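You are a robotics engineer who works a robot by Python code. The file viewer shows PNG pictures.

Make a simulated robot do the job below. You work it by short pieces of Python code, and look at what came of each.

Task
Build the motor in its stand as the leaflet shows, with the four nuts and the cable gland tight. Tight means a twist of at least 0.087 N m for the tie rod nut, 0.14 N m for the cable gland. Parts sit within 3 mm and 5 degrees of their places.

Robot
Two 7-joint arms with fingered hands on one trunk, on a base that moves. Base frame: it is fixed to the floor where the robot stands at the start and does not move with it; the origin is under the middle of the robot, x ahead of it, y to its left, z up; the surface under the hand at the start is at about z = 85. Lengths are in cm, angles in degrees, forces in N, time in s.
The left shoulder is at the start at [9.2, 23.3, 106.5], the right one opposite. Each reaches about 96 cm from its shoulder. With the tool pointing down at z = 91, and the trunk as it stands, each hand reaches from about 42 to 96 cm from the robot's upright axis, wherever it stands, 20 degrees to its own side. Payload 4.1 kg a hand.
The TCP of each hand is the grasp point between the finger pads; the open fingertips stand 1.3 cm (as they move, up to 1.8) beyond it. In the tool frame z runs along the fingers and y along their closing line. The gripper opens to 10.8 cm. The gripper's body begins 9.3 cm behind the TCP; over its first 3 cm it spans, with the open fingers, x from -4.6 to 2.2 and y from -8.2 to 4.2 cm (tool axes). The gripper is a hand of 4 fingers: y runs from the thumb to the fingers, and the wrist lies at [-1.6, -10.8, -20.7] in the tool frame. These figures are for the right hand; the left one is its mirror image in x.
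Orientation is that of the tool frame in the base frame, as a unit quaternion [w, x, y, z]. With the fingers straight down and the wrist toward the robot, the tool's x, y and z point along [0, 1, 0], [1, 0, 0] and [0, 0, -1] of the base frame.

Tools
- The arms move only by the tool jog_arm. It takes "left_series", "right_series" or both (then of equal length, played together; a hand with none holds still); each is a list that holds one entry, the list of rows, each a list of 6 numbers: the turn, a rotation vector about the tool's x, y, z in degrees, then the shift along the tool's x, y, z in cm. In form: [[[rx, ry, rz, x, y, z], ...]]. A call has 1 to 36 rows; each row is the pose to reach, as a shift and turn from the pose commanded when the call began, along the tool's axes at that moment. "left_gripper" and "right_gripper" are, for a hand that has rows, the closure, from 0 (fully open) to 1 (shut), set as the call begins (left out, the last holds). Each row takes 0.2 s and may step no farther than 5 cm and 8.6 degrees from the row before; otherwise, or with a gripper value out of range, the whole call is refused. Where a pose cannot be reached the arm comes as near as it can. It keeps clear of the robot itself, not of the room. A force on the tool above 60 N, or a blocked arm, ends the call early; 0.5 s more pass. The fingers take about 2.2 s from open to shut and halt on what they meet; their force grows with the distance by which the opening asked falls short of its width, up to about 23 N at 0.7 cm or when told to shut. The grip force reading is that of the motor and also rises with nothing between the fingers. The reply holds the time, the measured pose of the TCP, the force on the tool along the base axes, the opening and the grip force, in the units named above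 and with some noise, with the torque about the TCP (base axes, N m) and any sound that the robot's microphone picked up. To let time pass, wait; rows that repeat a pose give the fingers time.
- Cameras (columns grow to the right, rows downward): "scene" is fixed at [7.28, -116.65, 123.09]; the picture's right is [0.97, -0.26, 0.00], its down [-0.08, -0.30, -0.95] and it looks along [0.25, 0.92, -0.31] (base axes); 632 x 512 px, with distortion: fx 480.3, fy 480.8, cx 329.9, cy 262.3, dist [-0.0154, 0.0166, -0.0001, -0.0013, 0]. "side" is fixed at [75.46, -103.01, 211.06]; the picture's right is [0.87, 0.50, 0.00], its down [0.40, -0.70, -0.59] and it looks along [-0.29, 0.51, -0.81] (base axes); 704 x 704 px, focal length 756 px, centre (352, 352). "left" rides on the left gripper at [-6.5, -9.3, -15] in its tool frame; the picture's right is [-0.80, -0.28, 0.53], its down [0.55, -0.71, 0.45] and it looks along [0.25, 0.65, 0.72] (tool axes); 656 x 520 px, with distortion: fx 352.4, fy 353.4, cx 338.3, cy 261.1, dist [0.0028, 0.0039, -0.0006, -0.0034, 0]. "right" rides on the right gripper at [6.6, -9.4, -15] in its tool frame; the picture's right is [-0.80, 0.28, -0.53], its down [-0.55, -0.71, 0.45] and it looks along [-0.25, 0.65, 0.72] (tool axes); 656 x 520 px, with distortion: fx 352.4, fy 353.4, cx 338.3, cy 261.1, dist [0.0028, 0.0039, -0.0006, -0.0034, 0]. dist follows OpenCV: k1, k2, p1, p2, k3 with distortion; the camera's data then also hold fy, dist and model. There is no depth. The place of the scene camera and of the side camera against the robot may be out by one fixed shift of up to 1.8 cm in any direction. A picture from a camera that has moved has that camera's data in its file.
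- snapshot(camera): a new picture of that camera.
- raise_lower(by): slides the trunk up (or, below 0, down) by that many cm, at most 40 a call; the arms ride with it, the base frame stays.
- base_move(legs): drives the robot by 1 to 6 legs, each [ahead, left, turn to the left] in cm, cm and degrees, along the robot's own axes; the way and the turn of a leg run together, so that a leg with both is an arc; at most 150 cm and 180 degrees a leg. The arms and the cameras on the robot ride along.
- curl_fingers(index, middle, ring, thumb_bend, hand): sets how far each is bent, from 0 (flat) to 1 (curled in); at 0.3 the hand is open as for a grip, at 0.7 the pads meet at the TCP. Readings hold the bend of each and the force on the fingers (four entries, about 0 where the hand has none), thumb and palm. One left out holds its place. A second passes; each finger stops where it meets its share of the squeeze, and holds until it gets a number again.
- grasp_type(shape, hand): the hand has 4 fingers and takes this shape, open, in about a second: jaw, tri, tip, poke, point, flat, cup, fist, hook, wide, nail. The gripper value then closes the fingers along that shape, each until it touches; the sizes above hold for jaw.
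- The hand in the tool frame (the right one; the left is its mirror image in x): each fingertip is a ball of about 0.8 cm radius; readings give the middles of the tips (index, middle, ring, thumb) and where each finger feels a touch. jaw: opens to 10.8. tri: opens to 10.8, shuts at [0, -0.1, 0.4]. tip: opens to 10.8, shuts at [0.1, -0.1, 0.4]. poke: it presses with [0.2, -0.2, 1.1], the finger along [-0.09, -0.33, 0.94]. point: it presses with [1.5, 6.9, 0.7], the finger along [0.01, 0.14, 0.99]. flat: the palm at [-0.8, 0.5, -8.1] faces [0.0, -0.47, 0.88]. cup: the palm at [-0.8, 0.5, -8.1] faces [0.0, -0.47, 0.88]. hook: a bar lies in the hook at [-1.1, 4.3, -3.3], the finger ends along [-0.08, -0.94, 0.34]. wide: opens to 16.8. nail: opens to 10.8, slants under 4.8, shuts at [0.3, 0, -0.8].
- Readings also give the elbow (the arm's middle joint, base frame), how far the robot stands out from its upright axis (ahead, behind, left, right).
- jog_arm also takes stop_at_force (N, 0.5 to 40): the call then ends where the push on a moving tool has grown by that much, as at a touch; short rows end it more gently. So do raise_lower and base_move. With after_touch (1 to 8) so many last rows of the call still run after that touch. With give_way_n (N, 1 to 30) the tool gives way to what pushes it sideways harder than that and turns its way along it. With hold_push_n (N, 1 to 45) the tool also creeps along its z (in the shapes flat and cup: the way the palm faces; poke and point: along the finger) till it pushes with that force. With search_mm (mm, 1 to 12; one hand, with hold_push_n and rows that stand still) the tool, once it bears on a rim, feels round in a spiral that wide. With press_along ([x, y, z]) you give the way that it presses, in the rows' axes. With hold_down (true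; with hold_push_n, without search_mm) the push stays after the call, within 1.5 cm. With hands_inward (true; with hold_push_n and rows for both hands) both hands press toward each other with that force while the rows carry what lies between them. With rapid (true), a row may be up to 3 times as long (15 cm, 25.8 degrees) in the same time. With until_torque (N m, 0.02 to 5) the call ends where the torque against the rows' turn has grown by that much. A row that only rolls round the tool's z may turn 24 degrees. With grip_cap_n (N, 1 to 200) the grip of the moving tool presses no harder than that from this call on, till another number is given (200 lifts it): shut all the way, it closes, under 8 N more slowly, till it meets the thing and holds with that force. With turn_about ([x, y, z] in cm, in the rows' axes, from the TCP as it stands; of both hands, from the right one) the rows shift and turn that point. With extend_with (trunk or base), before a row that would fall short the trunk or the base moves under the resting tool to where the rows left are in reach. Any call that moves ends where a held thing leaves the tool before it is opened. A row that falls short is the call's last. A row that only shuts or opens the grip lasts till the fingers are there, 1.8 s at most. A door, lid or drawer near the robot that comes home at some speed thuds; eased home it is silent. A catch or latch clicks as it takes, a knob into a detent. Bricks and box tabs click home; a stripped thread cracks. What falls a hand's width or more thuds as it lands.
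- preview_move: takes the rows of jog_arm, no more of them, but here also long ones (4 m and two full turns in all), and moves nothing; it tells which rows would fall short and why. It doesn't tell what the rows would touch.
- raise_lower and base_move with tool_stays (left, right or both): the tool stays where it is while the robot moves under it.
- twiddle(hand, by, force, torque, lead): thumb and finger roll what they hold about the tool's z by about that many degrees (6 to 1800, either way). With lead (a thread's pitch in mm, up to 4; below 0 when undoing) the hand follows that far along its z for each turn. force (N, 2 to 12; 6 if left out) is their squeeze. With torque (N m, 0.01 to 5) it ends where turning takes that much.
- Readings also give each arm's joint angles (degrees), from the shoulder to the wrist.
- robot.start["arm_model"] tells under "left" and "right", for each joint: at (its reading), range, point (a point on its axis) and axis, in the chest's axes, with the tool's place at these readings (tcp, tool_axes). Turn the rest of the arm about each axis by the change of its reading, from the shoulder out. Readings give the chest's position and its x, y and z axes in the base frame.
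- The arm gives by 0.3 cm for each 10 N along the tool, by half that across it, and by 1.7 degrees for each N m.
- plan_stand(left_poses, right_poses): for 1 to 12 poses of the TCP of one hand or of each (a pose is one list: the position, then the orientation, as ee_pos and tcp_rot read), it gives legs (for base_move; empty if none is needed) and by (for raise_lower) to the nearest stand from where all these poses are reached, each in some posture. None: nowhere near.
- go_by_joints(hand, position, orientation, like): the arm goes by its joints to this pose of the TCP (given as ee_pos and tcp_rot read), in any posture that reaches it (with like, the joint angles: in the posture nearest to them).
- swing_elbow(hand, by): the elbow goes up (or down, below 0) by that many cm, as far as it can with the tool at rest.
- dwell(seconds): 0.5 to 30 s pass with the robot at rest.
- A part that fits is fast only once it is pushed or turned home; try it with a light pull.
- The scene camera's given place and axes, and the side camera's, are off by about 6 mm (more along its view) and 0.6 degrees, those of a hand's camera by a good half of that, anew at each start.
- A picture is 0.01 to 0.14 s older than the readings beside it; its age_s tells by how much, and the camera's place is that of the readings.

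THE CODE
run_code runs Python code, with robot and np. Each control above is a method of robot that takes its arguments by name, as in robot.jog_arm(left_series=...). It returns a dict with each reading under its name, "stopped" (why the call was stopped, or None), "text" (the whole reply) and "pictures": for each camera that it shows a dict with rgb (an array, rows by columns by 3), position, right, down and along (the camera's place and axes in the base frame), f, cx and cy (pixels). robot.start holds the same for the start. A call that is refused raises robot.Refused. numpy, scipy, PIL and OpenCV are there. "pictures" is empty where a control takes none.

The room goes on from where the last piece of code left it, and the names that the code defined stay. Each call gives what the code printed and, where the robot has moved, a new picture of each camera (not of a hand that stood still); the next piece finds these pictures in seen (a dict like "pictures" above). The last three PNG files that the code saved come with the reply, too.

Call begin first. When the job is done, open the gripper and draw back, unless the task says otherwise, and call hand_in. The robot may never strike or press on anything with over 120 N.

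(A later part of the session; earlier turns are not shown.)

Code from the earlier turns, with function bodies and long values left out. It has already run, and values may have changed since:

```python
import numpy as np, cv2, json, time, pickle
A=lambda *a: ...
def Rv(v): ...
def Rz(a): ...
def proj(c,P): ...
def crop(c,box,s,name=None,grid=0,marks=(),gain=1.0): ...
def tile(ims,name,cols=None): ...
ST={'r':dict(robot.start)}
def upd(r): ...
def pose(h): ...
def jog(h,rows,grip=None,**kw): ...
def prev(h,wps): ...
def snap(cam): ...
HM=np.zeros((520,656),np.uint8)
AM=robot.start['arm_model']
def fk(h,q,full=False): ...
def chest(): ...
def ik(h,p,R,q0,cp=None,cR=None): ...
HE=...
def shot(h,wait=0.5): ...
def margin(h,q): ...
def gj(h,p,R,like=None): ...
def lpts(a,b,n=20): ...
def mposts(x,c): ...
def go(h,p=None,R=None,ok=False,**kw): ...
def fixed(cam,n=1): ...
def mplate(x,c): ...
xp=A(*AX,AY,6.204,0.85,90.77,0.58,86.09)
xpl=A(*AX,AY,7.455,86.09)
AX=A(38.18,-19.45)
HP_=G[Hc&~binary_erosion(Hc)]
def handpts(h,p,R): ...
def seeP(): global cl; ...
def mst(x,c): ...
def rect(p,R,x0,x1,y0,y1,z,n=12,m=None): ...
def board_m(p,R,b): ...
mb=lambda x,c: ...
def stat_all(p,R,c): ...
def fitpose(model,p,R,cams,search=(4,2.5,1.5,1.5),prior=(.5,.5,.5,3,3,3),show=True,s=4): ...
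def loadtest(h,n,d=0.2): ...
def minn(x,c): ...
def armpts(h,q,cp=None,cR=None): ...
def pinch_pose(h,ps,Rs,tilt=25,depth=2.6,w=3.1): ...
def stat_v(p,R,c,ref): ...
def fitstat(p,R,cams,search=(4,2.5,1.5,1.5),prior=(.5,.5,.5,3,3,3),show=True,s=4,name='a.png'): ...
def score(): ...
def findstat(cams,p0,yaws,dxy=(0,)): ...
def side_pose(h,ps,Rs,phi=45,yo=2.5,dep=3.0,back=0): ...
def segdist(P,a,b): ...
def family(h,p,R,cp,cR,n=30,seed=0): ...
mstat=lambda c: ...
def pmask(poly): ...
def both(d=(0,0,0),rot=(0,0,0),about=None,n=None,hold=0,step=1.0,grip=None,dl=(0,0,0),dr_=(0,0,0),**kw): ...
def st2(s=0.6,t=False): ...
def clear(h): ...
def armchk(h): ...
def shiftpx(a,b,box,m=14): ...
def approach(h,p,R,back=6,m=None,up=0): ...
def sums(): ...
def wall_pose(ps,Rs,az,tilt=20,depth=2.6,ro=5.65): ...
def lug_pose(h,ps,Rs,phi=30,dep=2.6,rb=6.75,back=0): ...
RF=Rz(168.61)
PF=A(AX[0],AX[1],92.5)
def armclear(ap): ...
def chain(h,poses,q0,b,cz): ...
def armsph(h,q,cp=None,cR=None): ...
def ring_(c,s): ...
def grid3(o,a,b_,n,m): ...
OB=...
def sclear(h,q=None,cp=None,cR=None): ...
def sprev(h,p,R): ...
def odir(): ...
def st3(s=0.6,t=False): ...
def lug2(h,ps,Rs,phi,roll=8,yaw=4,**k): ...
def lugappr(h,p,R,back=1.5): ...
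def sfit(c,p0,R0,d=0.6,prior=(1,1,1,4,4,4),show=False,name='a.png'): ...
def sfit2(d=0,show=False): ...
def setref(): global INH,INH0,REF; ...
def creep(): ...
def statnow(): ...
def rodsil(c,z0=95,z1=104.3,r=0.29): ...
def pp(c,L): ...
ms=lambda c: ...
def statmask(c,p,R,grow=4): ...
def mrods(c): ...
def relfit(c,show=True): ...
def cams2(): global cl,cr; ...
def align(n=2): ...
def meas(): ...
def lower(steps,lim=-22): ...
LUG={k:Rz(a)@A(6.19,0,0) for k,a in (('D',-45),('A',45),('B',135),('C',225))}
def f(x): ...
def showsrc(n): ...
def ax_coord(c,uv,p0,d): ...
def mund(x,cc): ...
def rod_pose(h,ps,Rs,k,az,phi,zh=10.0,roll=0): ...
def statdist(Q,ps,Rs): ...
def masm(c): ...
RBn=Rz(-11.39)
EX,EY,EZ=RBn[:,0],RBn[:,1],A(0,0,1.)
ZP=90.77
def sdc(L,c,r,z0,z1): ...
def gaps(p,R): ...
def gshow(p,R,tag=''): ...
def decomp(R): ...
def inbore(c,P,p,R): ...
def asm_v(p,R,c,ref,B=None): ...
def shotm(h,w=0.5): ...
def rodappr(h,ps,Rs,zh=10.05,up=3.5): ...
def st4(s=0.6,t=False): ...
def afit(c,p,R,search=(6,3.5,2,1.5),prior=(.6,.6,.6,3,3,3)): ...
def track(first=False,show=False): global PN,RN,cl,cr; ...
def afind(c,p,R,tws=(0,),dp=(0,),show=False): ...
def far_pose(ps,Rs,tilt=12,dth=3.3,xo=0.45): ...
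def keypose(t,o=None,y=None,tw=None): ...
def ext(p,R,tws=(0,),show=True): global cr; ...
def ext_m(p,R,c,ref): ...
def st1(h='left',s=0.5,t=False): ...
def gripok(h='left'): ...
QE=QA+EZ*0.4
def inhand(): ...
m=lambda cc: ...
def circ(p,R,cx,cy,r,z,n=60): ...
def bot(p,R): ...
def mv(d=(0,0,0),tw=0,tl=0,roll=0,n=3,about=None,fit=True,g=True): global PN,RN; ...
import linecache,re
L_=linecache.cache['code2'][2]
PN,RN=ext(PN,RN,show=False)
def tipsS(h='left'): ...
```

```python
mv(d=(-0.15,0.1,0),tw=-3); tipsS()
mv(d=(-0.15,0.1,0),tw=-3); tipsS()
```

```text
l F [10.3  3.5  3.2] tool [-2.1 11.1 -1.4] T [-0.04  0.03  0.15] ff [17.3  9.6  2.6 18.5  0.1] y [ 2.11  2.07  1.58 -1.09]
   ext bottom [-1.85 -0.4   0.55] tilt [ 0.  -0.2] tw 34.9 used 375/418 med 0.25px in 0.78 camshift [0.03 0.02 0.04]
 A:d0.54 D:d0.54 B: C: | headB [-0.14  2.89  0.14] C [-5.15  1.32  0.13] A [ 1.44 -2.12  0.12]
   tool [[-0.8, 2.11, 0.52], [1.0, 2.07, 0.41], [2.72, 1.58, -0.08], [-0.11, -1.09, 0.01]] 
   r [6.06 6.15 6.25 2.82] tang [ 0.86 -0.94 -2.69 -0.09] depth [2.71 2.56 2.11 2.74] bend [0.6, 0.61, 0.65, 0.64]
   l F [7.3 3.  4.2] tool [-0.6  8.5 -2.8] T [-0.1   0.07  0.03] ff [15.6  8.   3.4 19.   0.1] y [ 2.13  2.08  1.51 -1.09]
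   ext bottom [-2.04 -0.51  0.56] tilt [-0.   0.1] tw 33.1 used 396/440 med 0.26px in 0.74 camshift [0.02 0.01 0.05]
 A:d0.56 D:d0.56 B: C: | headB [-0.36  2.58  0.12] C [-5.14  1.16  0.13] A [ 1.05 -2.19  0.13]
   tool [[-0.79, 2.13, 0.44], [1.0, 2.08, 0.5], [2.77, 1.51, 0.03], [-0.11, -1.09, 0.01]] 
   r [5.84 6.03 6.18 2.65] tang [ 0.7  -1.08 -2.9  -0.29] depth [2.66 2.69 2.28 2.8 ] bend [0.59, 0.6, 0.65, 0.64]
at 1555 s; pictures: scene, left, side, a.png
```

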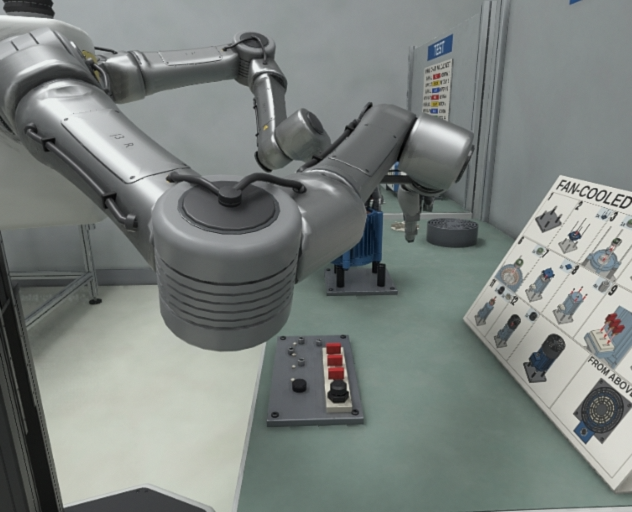

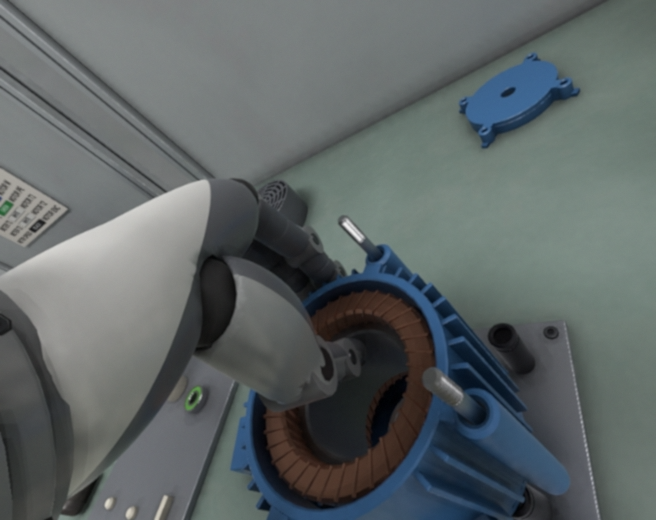

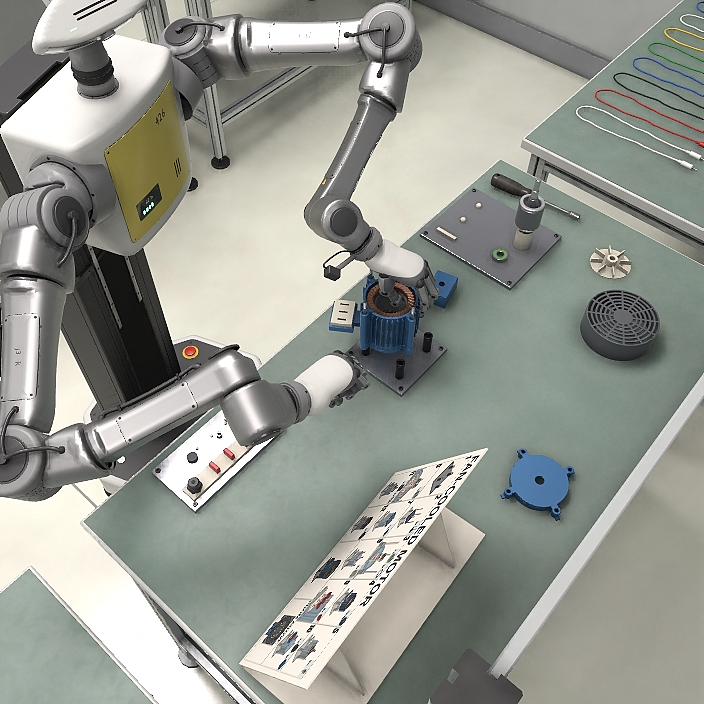

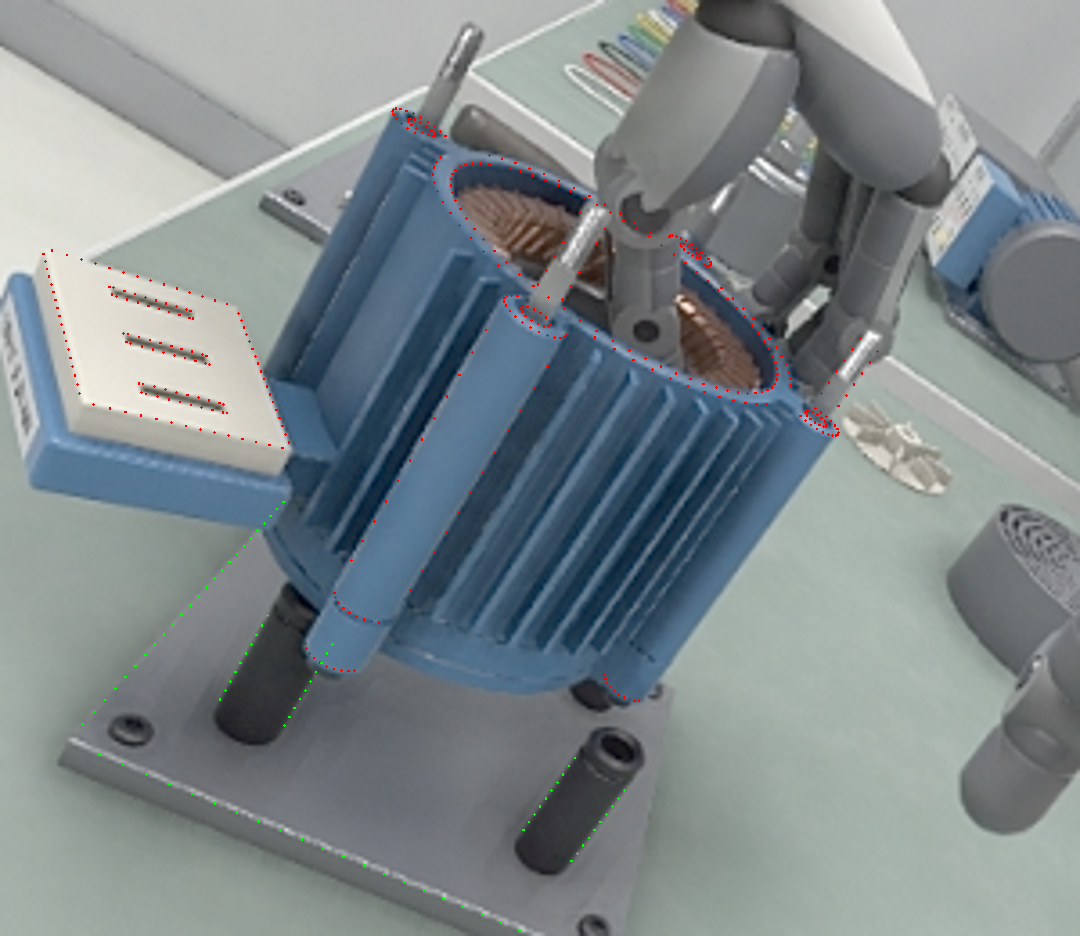

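```python
import itertools
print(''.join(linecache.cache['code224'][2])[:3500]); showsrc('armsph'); print(HP_.shape,HP_.min(0),HP_.max(0)); print(AM['right']['range']); print({k:v.shape for k,v in OB.items()}); print(HE['right'])
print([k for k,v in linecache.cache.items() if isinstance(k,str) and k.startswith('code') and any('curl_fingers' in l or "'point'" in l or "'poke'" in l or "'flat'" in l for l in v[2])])
```

```text
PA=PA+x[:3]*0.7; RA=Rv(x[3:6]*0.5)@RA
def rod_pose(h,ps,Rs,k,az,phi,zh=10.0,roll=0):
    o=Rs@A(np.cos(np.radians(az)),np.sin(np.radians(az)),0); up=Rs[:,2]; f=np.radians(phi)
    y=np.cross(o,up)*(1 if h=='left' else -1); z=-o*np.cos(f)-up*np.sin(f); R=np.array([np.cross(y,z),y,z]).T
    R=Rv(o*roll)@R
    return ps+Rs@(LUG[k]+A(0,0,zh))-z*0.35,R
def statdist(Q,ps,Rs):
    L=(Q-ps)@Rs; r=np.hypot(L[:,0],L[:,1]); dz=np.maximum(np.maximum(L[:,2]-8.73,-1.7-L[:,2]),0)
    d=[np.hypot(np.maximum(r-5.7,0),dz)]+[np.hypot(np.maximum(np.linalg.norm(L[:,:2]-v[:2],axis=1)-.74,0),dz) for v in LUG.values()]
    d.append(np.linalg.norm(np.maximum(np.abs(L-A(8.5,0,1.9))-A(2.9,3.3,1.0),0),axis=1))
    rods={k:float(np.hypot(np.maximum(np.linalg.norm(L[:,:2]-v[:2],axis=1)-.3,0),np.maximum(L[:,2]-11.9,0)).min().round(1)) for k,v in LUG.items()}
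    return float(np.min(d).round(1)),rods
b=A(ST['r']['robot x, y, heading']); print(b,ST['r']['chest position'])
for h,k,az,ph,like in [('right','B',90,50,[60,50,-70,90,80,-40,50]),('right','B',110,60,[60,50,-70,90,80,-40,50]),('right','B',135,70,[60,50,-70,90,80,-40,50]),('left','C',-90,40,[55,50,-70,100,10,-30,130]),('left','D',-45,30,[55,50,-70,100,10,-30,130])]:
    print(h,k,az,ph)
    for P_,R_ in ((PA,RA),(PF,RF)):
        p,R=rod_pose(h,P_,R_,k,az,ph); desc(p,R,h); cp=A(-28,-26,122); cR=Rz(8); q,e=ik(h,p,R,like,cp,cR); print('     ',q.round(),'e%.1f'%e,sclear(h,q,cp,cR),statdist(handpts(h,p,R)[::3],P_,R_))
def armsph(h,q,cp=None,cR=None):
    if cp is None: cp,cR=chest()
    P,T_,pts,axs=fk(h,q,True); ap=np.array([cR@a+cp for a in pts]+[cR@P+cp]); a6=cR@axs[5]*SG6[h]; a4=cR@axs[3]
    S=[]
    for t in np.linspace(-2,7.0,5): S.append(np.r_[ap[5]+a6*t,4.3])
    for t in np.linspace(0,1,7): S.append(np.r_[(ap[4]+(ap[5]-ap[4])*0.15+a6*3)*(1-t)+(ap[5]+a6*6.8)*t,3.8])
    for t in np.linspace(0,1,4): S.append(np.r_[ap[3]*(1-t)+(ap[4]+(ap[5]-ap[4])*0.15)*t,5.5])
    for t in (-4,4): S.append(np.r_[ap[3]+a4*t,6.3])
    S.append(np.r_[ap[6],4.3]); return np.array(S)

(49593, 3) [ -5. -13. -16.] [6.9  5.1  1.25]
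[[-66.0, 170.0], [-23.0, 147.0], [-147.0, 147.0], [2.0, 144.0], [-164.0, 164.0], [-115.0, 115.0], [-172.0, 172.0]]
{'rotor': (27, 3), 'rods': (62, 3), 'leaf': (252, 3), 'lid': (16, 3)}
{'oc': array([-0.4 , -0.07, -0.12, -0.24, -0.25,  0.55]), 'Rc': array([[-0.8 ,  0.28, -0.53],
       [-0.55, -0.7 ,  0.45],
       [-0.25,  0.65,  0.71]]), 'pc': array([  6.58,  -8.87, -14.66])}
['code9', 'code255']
at 1555 s; pictures: none, as the robot has not moved
```

```python
def shp(s,h='right'):
    r=upd(robot.grasp_type(shape=s,hand=h)); return r
def curl(h='right',**k):
    r=upd(robot.curl_fingers(hand=h,**k)); return r
ims=[]
def rec(tag):
    upd(robot.dwell(seconds=0.6)); r=ST['r']; print(tag,r['right_bend'],r['right_fingertips'],r['right_finger forces'])
    c=snap('right'); ims.append(crop(c,(0,0,656,520),0.6,gain=1.4))
    c=fixed('side',1); u=proj(c,pose('right')[0]); ims.append(crop(c,(u[0]-65,u[1]-52,u[0]+65,u[1]+52),3,gain=1.3))
shp('point'); rec('point')
curl(index=0.0); rec('i0')
curl(index=0.15); rec('i.15')
curl(index=0.3); rec('i.3')
shp('poke'); rec('poke')
shp('point'); rec('point')
tile(ims,'a.png',4); st1()
```

```text
point [0.28, 0.99, 1.0, 1.0] [[1.5, 6.86, -0.07], [-1.08, -0.61, -6.15], [-2.76, -0.93, -6.79], [1.15, 3.58, -2.89]] [0.1, 0.0, 0.1, 0.1, 0.0, 0.0]
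i0 [0.01, 0.99, 1.0, 0.99] [[1.31, 10.29, -2.61], [-1.08, -0.61, -6.15], [-2.76, -0.93, -6.79], [1.15, 3.58, -2.89]] [0.1, 0.1, 0.0, 0.1, 0.0, 0.1]
i.15 [0.14, 0.99, 1.0, 0.99] [[1.05, 8.5, -0.76], [-1.08, -0.61, -6.15], [-2.76, -0.93, -6.79], [1.15, 3.58, -2.89]] [0.0, 0.1, 0.1, 0.0, 0.1, 0.0]
i.3 [0.3, 0.99, 1.0, 0.99] [[0.92, 6.21, 0.34], [-1.08, -0.61, -6.15], [-2.76, -0.93, -6.79], [1.09, 3.4, -2.92]] [0.1, 0.0, 0.1, 0.1, 0.0, 0.0]
poke [0.71, 0.93, 0.95, 1.0] [[0.22, 0.12, 0.28], [-0.99, -0.44, -5.08], [-2.73, -0.7, -5.93], [0.6, -0.34, -4.4]] [0.0, 0.0, 0.0, 0.1, 0.0, 0.0]
point [0.27, 1.0, 1.0, 0.99] [[1.52, 6.72, -0.01], [-1.11, -0.82, -6.04], [-2.67, -0.97, -6.68], [1.13, 3.47, -2.93]] [0.0, 0.0, 0.1, 0.0, 0.1, 0.0]
   l F [7.3 2.3 4.2] tool [-1.2  8.1 -2.9] T [-0.05  0.08  0.22] ff [17.5 10.   3.8 23.6  0. ] y [ 2.07  2.1   1.61 -1.09]
at 1568 s; pictures: scene, right, side, a.png
```

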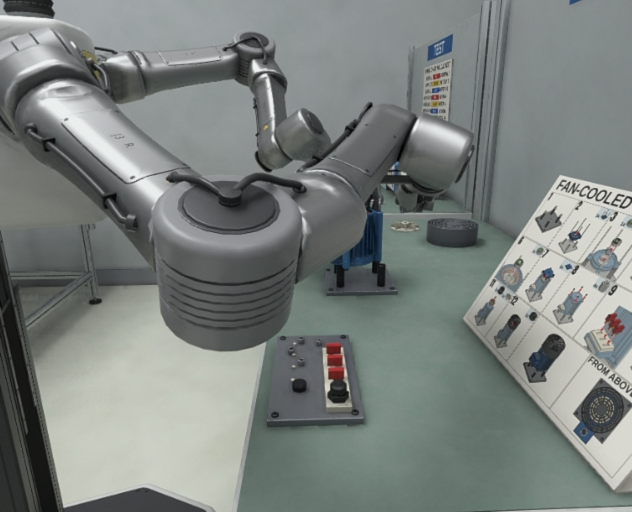

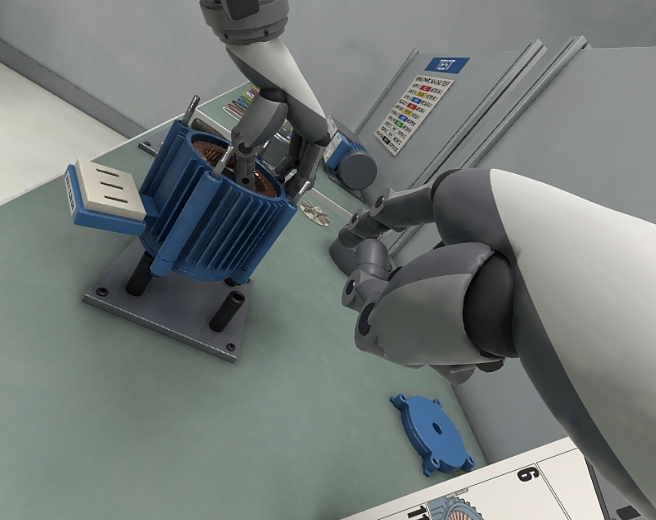

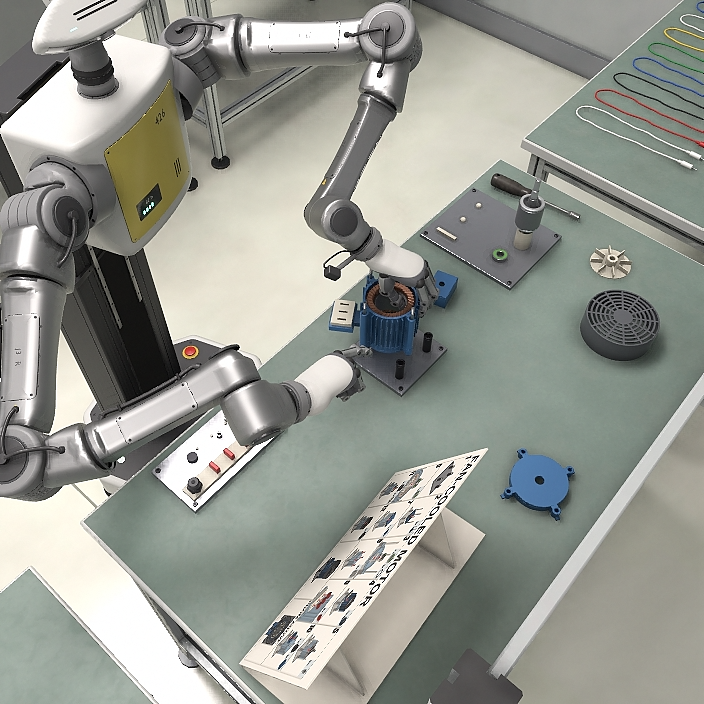

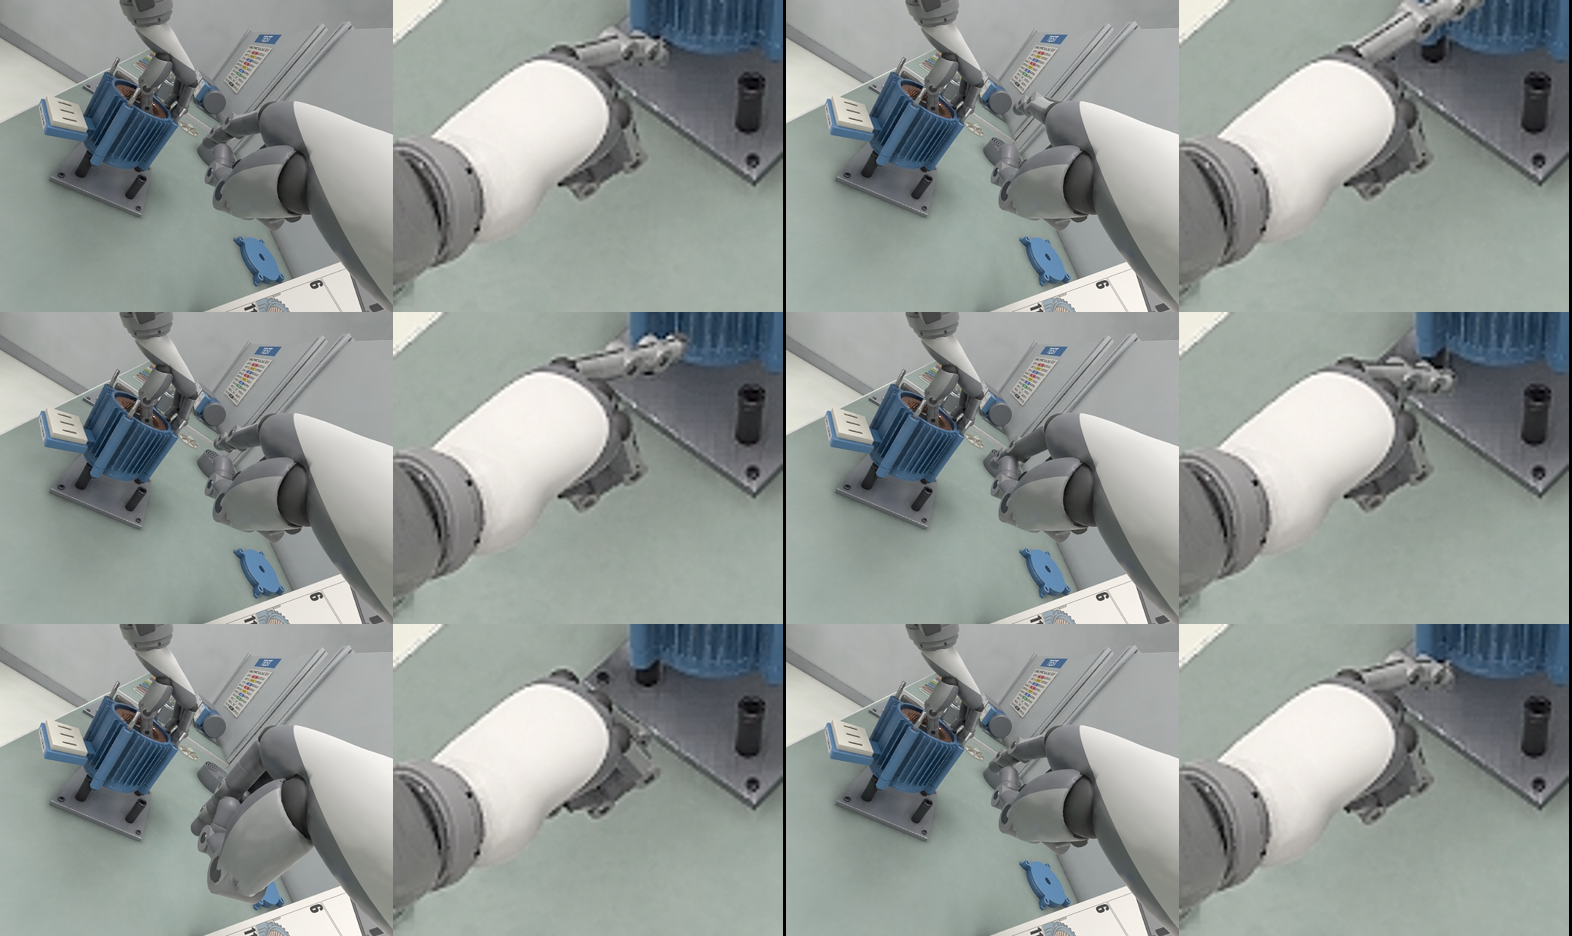

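```python
def board_pose(ps,Rs,psi=20,xb=8.1,lb=1.2,zb=1.9,back=0,pitch=0):
    n=Rs[:,0]; l=-Rs[:,1]; u=Rs[:,2]; s=np.radians(psi); t=np.radians(pitch)
    zh=l*np.cos(s)-n*np.sin(s); z=zh*np.cos(t)-u*np.sin(t); y=-u*np.cos(t)-zh*np.sin(t); R=np.array([np.cross(y,z),y,z]).T
    return ps+n*xb+l*lb+u*zb-z*0.35-zh*back,R
def apose(cx,cy,tw,tl=0,dz=0):
    R=Rv(EY*tl)@Rz(tw)@RF; return A(*AX,ZP+dz)+RBn@A(cx,cy,0)+R[:,2]*1.7,R
OB['rods']=np.vstack([lpts(PN+RN@(v+A(0,0,0)),PN+RN@(v+A(0,0,11.9)),8)[0] for v in LUG.values()]+[PN+RN@A(11,3,2.9),PN+RN@A(11,-3,2.9)])
q0=A(ST['r']['right_joint angles']); print(q0,pose('right'))
SL=armsph('left',A(ST['r']['left_joint angles'])); HL=handpts('left',*pose('left'))[::60]
def lr(q,p,R):
    S=armsph('right',q); H=handpts('right',p,R)[::60]
    a=np.vstack([S,np.c_[H,np.zeros(len(H))]]); b=np.vstack([SL,np.c_[HL,np.zeros(len(HL))]])
    return float((np.linalg.norm(a[:,None,:3]-b[None,:,:3],axis=2)-a[:,3:4]-b[None,:,3]).min().round(1))
for psi in (10,25,40):
  for P_,R_ in ((PN,RN),(PF,RF)):
    p,R=board_pose(P_,R_,psi)
    for like in ([27,65,-21,120,-80,45,-23],[27,65,-21,120,60,-45,140],[27,65,-21,120,60,-45,-150],[27,40,-21,110,0,-30,90]):
        q,e=ik('right',p,R,like)
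        if e<0.1: print(psi,q.round(),'m',round(margin('right',q)),sclear('right',q),'lr',lr(q,p,R))
    print()
```

```text
[ 26.9  65.5 -21.2 120.3  96.8 -44.9 -23.4] (array([ 39.65, -41.96, 103.39]), array([[-0.94,  0.3 ,  0.14],
       [ 0.33,  0.84,  0.42],
       [ 0.01,  0.45, -0.9 ]]))
10 [ 32.  43. -43.  98. -83.  59. -60.] m 46 {'rotor': 55.6, 'rods': 9.1, 'leaf': 17.2, 'lid': 32.6, 'bench': 7.4} lr 5.7
10 [ 32.  45. -43. 122.  85. -58. 145.] m 22 {'rotor': 55.6, 'rods': 9.1, 'leaf': 21.5, 'lid': 32.6, 'bench': 7.9} lr 5.7
10 [  88.   54. -126.  120.   54.   11. -168.] m 4 {'rotor': 55.6, 'rods': 9.1, 'leaf': 22.1, 'lid': 32.6, 'bench': 13.1} lr 5.7
10 [ 20.  25. -22. 121.  75. -84. 141.] m 23 {'rotor': 55.6, 'rods': 9.1, 'leaf': 21.5, 'lid': 32.6, 'bench': -0.6} lr 5.7

10 [  34.   40.  -47.  113. -129.   48.    2.] m 31 {'rotor': 52.1, 'rods': 4.6, 'leaf': 26.5, 'lid': 28.5, 'bench': 6.7} lr 4.0
10 [ 11.  11. -32. 128.  31. -77. 169.] m 3 {'rotor': 52.1, 'rods': 4.6, 'leaf': 30.6, 'lid': 28.5, 'bench': 12.5} lr 4.0
10 [  27.   36.  -56.  128.   28.  -55. -161.] m 11 {'rotor': 52.1, 'rods': 4.6, 'leaf': 30.7, 'lid': 28.6, 'bench': 2.8} lr 4.0
10 [  5.  -9. -20. 126.  25. -90. 149.] m 14 {'rotor': 52.1, 'rods': 4.6, 'leaf': 30.6, 'lid': 28.5, 'bench': 12.5} lr 4.0

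25 [ 30.  47. -44. 108. -97.  48. -38.] m 36 {'rotor': 57.0, 'rods': 9.1, 'leaf': 21.6, 'lid': 33.5, 'bench': 7.8} lr 5.8
25 [ 22.  41. -41. 130.  62. -58. 165.] m 7 {'rotor': 56.9, 'rods': 9.0, 'leaf': 26.3, 'lid': 33.4, 'bench': 3.9} lr 5.8
25 [  50.   59.  -80.  129.   49.  -25. -169.] m 3 {'rotor': 56.9, 'rods': 9.0, 'leaf': 26.7, 'lid': 33.4, 'bench': 13.1} lr 5.8
25 [ 11.  13. -18. 129.  56. -89. 149.] m 15 {'rotor': 56.9, 'rods': 9.0, 'leaf': 26.3, 'lid': 33.4, 'bench': 4.6} lr 5.8

25 [  30.   34.  -45.  121. -151.   61.   23.] m 13 {'rotor': 51.6, 'rods': 5.8, 'leaf': 30.1, 'lid': 28.1, 'bench': 3.6} lr 3.9
25 [  2.  -5. -33. 127.   8. -80. 169.] m 3 {'rotor': 51.6, 'rods': 5.8, 'leaf': 34.5, 'lid': 28.2, 'bench': 12.5} lr 3.9
25 [  23.   28.  -59.  128.    8.  -65. -146.] m 16 {'rotor': 51.6, 'rods': 5.8, 'leaf': 32.8, 'lid': 28.2, 'bench': 2.7} lr 3.9
25 [ -3. -20. -25. 126.   4. -84. 151.] m 3 {'rotor': 51.6, 'rods': 5.8, 'leaf': 34.6, 'lid': 28.2, 'bench': 12.5} lr 3.9

40 [  29.   47.  -45.  118. -121.   45.   -6.] m 26 {'rotor': 57.4, 'rods': 9.1, 'leaf': 26.8, 'lid': 33.7, 'bench': 7.9} lr 5.9
40 [  8.  20. -30. 134.  39. -76. 168.] m 4 {'rotor': 57.4, 'rods': 9.1, 'leaf': 30.8, 'lid': 33.7, 'bench': 13.1} lr 5.9
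40 [  22.   43.  -52.  134.   34.  -53. -167.] m 5 {'rotor': 57.5, 'rods': 9.2, 'leaf': 30.8, 'lid': 33.7, 'bench': 4.3} lr 5.9
40 [  3.  -1. -18. 133.  35. -93. 151.] m 11 {'rotor': 57.4, 'rods': 9.1, 'leaf': 30.8, 'lid': 33.7, 'bench': 13.1} lr 5.9

40 [ -7. -20. -35. 123. -14. -74. 169.] m 3 {'rotor': 50.3, 'rods': 7.1, 'leaf': 38.2, 'lid': 27.3, 'bench': 12.5} lr 4.0
40 [  22.   21.  -63.  126.   -8.  -76. -133.] m 18 {'rotor': 50.3, 'rods': 7.1, 'leaf': 33.8, 'lid': 27.3, 'bench': 0.6} lr 4.0
40 [ -7. -20. -35. 123. -14. -74. 169.] m 3 {'rotor': 50.3, 'rods': 7.1, 'leaf': 38.2, 'lid': 27.3, 'bench': 12.5} lr 4.0
at 1568 s; pictures: none, as the robot has not moved
```

```python
pS,RS=board_pose(PN,RN,25,back=16); pS=pS+A(-4,0,8); print(pS,RS)
qS,e=ik('right',pS,RS,[32,43,-43,98,-83,59,-60]); print(qS.round(),e)
def jpath(h,qa,qb,n=9):
    cp,cR=chest()
    for t in np.linspace(0,1,n):
        q=qa*(1-t)+qb*t; P,T=fk(h,q)[:2]; p=cR@P+cp; R=cR@T; H=handpts(h,p,R)[::40]
        print('  %.2f'%t,p.round(),'hand zmin %.1f'%H[:,2].min(),'stat',statdist(H,PN,RN)[0],'leaf %.1f'%np.linalg.norm(H[:,None]-OB['leaf'][None],axis=2).min(),sclear(h,q),'lr',lr(q,p,R) if h=='right' else '')
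p1=pose('right')[0]+A(-10,-8,3); q1,e=ik('right',p1,pose('right')[1],q0); print(q1.round(),e)
jpath('right',q1,qS)
```

```text
[ 23.17 -37.75 102.95] [[ 1.   -0.    0.06]
 [-0.06  0.    1.  ]
 [-0.   -1.    0.  ]]
[ 10.  70. -24. 122. -74.  50. -53.] 0
[  1.  81.   2. 131. 116. -41. -34.] 0
  0.00 [ 30. -50. 106.] hand zmin 103.9 stat 21.8 leaf 26.5 {'rotor': 83.1, 'rods': 37.0, 'leaf': 30.6, 'lid': 62.4, 'bench': 28.2} lr 18.3
  0.12 [ 38. -53. 108.] hand zmin 105.7 stat 25.4 leaf 19.9 {'rotor': 83.9, 'rods': 38.2, 'leaf': 28.8, 'lid': 63.7, 'bench': 27.7} lr 22.4
  0.25 [ 43. -55. 113.] hand zmin 110.4 stat 29.4 leaf 17.4 {'rotor': 84.4, 'rods': 39.0, 'leaf': 28.6, 'lid': 64.6, 'bench': 26.7} lr 25.1
  0.38 [ 45. -55. 119.] hand zmin 112.6 stat 31.0 leaf 18.9 {'rotor': 84.0, 'rods': 38.6, 'leaf': 29.6, 'lid': 63.7, 'bench': 25.7} lr 25.3
  0.50 [ 43. -51. 124.] hand zmin 114.4 stat 29.9 leaf 22.8 {'rotor': 82.7, 'rods': 37.6, 'leaf': 31.3, 'lid': 62.6, 'bench': 24.7} lr 22.9
  0.62 [ 38. -46. 125.] hand zmin 115.4 stat 26.1 leaf 28.0 {'rotor': 80.6, 'rods': 35.3, 'leaf': 31.9, 'lid': 61.1, 'bench': 23.0} lr 18.0
  0.75 [ 32. -41. 121.] hand zmin 111.1 stat 20.5 leaf 30.0 {'rotor': 78.2, 'rods': 32.4, 'leaf': 30.7, 'lid': 58.0, 'bench': 21.7} lr 11.5
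  0.88 [ 27. -38. 113.] hand zmin 105.4 stat 15.1 leaf 30.9 {'rotor': 75.9, 'rods': 29.6, 'leaf': 29.5, 'lid': 54.7, 'bench': 20.6} lr 7.4
  1.00 [ 23. -38. 103.] hand zmin 97.9 stat 11.1 leaf 29.6 {'rotor': 74.4, 'rods': 27.5, 'leaf': 28.5, 'lid': 51.9, 'bench': 19.8} lr 10.9
at 1568 s; pictures: none, as the robot has not moved
```

```python
shp('jaw'); jog('right',[[0]*6]*3,grip=0.5)
go('right',p1,pose('right')[1],quiet=True); st1(); assert gripok()
pS2=A(25,-50,106); qS2,e=ik('right',pS2,RS,qS); print(qS2.round(),e)
gj('right',pS2,RS,like=qS2); st1(); print(ST['r']['chest position'])
```

```text
l F [6.8 1.6 4. ] tool [-1.7  7.4 -2.8] T [-0.08  0.09  0.15] ff [17.4  8.9  4.3 23.4  0. ] y [ 2.07  2.06  1.53 -1.09]
[ -7.  80.  -7. 113. -53.  59. -75.] 0
[r] t=1577 p=[ 25.11 -49.87 106.03] yaw=133.3 tilt=90.2 F=[ 0.5 -0.5 -0.4] T=[0.02 0.02 0.  ] w=5.36 g=0.1 ff=[0.2, 0.0, 0.0, 0.0, 0.0, 0.1]  
  q [-7.9, 79.6, -5.2, 113.7, -53.5, 58.9, -74.8] elbow [-6.69, -88.15, 116.99]
   l F [6.4 1.7 4. ] tool [-1.4  7.1 -2.8] T [-0.09  0.08  0.15] ff [16.1  8.8  3.8 22.9  0. ] y [ 2.02  2.02  1.39 -1.09]
[-21.88, -28.31, 124.62]
at 1578 s; pictures: scene, right, side
```

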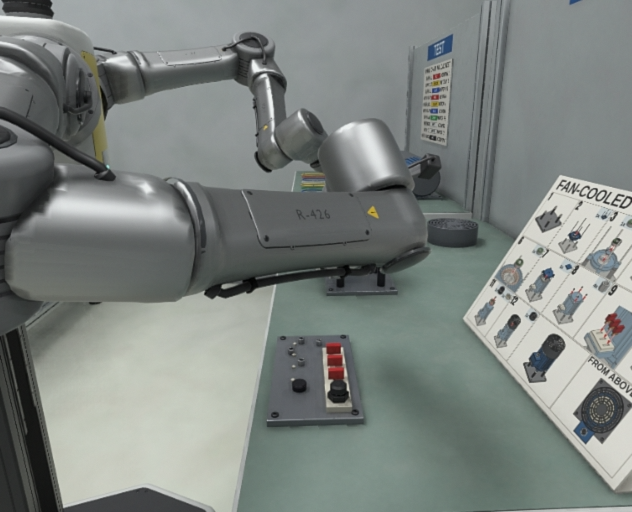

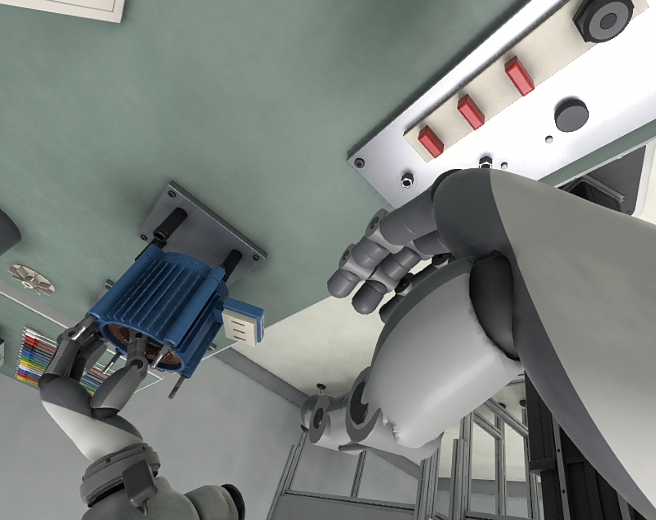

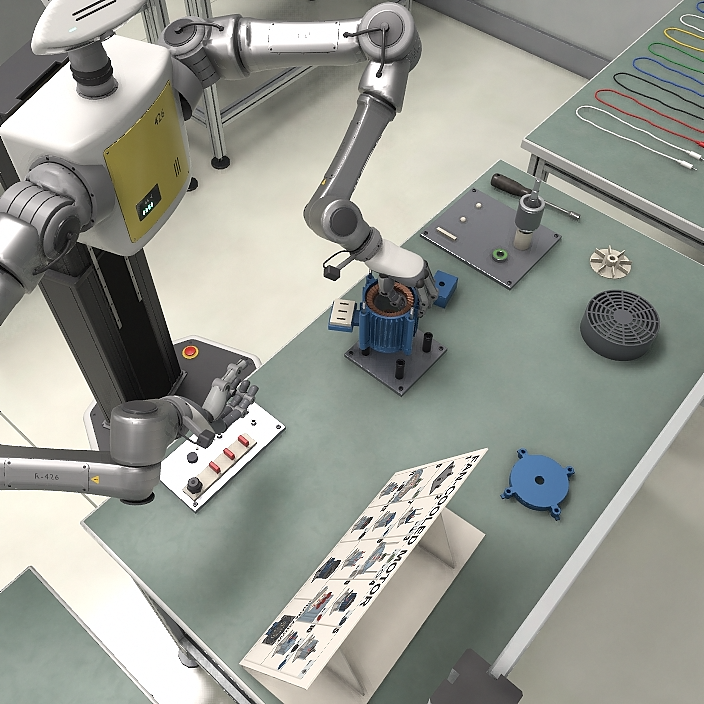

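```python
p,R=board_pose(PN,RN,15,back=13); sprev('right',p,R); print(prev('right',[(p,R)])[:300])
go('right',p,R,stop_at_force=6); print(ST['r']['right_joint angles'],sclear('right')); st1()
def hmask(h,c=None):
    c=c or snap(h); return c
c=shot('right',0.5); cr=c
crop(c,(0,0,656,520),1.6,'b.png',gain=1.4,marks=[proj(c,s_) for s_,_ in ext_m(PN,RN,c,(PN,RN))]+[(proj(c,s_),(0,255,0)) for s_,_ in mposts(xp,c)+mplate(xpl,c)])
```

```text
right q [ 23.  58. -38. 100. -70.  58. -72.] e0.00 {'rotor': 68.0, 'rods': 21.4, 'leaf': 16.9, 'lid': 44.8, 'bench': 11.0}
every row is in reach
right fingertips at the last pose, as now bent (base frame): [[30.3, -34.4, 91.5], [28.5, -34.6, 91.4], [26.9, -35.2, 91.4], [29.2, -34.6, 98.4]]
[r] t=1586 p=[ 29.47 -34.72  95.02] yaw=-176.6 tilt=90.0 F=[-0.2  0.7 -0.7] T=[ 0.02 -0.01 -0.01] w=5.36 g=0.0 ff=[0.0, 0.0, 0.0, 0.0, 0.0, 0.0]  
[21.1, 56.9, -34.5, 100.9, -72.4, 60.2, -70.8] {'rotor': 68.1, 'rods': 21.3, 'leaf': 17.3, 'lid': 44.9, 'bench': 10.2}
   l F [6.  2.7 3.8] tool [-0.3  7.1 -2.6] T [-0.02  0.02  0.16] ff [16.5  8.6  3.6 22.4  0.1] y [ 2.02  2.02  1.39 -1.24]
at 1587 s; pictures: scene, right, side, b.png
```

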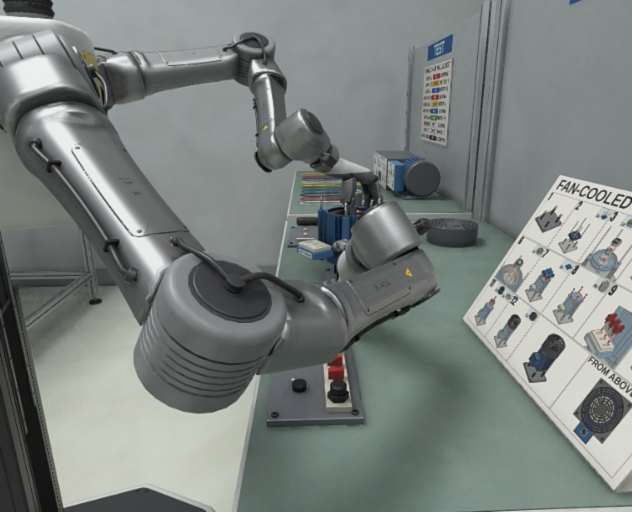

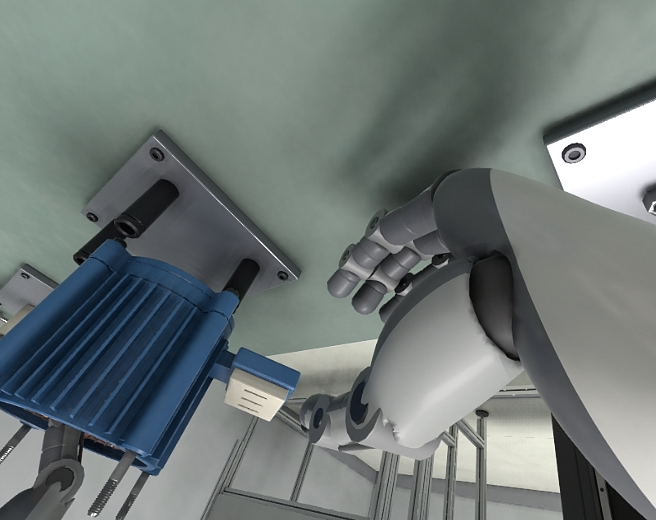

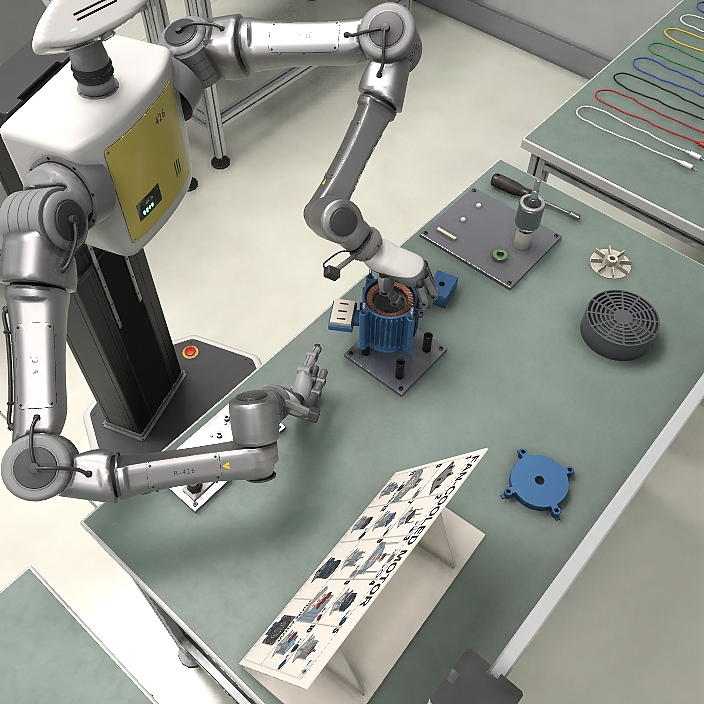

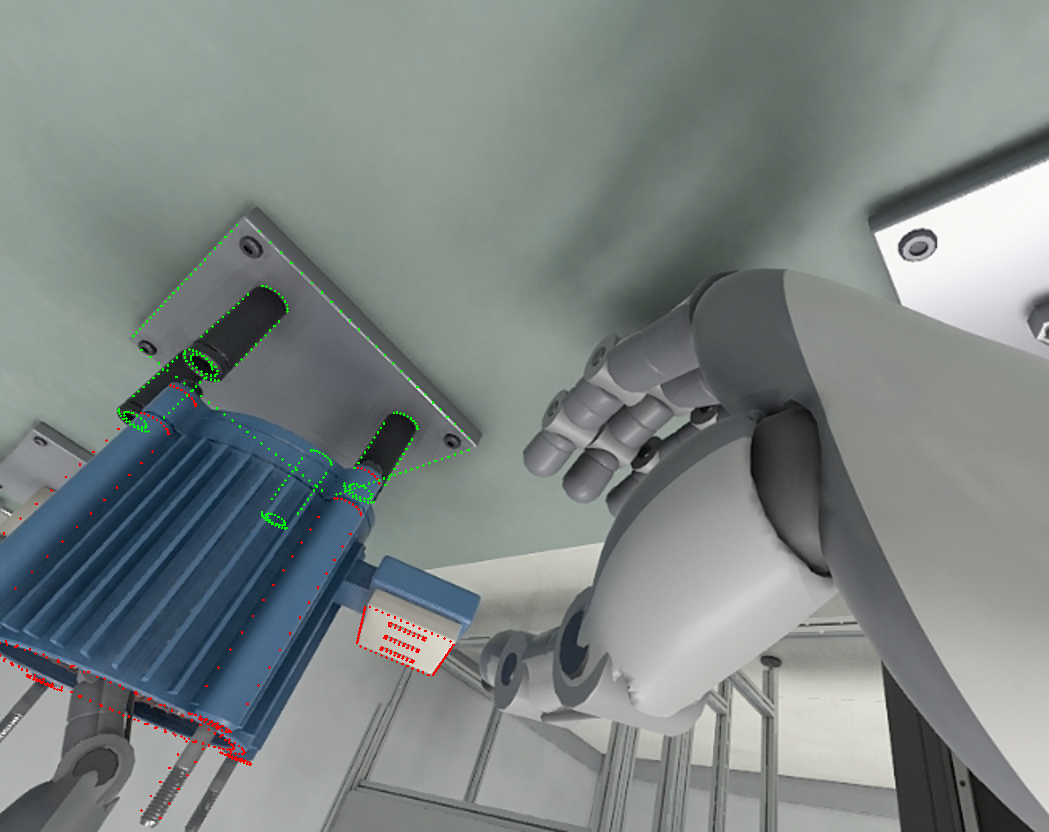

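```python
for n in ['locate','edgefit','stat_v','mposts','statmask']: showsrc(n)
print(HM.shape,HM.dtype,HM.max())
im=crop(c,(60,120,320,440),4,gain=2.0).rotate(180); im.save('a.png')
```

```text
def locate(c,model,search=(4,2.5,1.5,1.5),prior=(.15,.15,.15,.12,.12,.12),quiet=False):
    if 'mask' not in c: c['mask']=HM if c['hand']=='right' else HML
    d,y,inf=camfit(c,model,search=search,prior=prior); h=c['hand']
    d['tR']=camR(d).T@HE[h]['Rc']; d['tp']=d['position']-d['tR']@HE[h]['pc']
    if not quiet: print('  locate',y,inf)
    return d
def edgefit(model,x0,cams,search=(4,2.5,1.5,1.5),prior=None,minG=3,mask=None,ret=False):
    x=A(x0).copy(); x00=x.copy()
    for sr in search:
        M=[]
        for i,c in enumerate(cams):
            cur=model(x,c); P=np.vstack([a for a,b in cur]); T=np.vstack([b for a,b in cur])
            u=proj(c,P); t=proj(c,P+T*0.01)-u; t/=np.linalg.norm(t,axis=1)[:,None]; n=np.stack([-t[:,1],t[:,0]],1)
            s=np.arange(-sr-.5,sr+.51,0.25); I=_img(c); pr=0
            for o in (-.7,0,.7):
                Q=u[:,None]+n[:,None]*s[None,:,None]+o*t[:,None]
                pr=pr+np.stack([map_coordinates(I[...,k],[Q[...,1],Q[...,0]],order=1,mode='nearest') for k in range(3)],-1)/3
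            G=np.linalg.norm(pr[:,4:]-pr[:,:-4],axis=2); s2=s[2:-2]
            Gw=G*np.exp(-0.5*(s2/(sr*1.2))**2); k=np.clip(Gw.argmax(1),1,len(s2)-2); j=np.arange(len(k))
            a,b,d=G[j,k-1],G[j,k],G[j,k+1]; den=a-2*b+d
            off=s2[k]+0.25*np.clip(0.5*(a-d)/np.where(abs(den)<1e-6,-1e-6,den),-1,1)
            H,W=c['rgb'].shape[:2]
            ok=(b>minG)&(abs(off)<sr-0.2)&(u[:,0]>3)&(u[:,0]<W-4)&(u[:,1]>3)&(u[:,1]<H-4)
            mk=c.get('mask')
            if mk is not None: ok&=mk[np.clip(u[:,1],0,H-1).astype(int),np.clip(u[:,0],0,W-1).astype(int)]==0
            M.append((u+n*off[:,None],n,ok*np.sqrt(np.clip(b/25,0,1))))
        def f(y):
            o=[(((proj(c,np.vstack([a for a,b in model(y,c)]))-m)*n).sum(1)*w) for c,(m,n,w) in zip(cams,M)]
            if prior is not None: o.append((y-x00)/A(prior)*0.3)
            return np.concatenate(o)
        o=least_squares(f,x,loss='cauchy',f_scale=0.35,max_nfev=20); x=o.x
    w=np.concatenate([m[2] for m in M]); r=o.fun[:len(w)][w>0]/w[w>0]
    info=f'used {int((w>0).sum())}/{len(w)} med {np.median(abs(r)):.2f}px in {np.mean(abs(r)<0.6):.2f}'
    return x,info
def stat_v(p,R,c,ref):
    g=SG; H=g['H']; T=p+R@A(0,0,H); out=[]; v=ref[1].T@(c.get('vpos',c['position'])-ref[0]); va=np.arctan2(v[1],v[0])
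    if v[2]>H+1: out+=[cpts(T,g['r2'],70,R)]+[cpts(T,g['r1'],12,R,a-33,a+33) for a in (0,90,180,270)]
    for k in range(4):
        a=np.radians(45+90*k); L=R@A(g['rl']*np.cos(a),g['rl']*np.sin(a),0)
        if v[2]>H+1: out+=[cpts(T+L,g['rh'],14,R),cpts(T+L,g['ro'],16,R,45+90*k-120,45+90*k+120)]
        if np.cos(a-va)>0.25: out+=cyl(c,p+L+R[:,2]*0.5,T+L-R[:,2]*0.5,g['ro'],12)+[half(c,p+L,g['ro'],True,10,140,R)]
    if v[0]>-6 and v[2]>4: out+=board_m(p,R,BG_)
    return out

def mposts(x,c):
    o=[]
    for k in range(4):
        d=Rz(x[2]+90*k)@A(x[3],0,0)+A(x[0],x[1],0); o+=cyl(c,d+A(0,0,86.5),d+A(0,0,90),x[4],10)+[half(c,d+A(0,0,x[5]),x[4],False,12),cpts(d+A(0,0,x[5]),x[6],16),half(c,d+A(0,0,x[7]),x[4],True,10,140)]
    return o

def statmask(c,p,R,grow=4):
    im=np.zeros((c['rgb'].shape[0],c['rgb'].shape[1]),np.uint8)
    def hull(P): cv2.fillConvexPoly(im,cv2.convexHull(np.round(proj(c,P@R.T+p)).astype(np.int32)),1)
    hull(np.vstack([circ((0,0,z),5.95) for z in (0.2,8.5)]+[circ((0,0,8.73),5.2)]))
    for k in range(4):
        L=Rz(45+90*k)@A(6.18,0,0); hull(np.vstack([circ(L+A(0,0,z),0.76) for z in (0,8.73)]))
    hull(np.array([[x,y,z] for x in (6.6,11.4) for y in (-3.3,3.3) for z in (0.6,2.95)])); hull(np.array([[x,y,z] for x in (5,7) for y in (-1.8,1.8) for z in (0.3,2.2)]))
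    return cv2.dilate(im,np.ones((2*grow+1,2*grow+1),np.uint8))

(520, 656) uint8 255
at 1587 s; pictures: a.png
```

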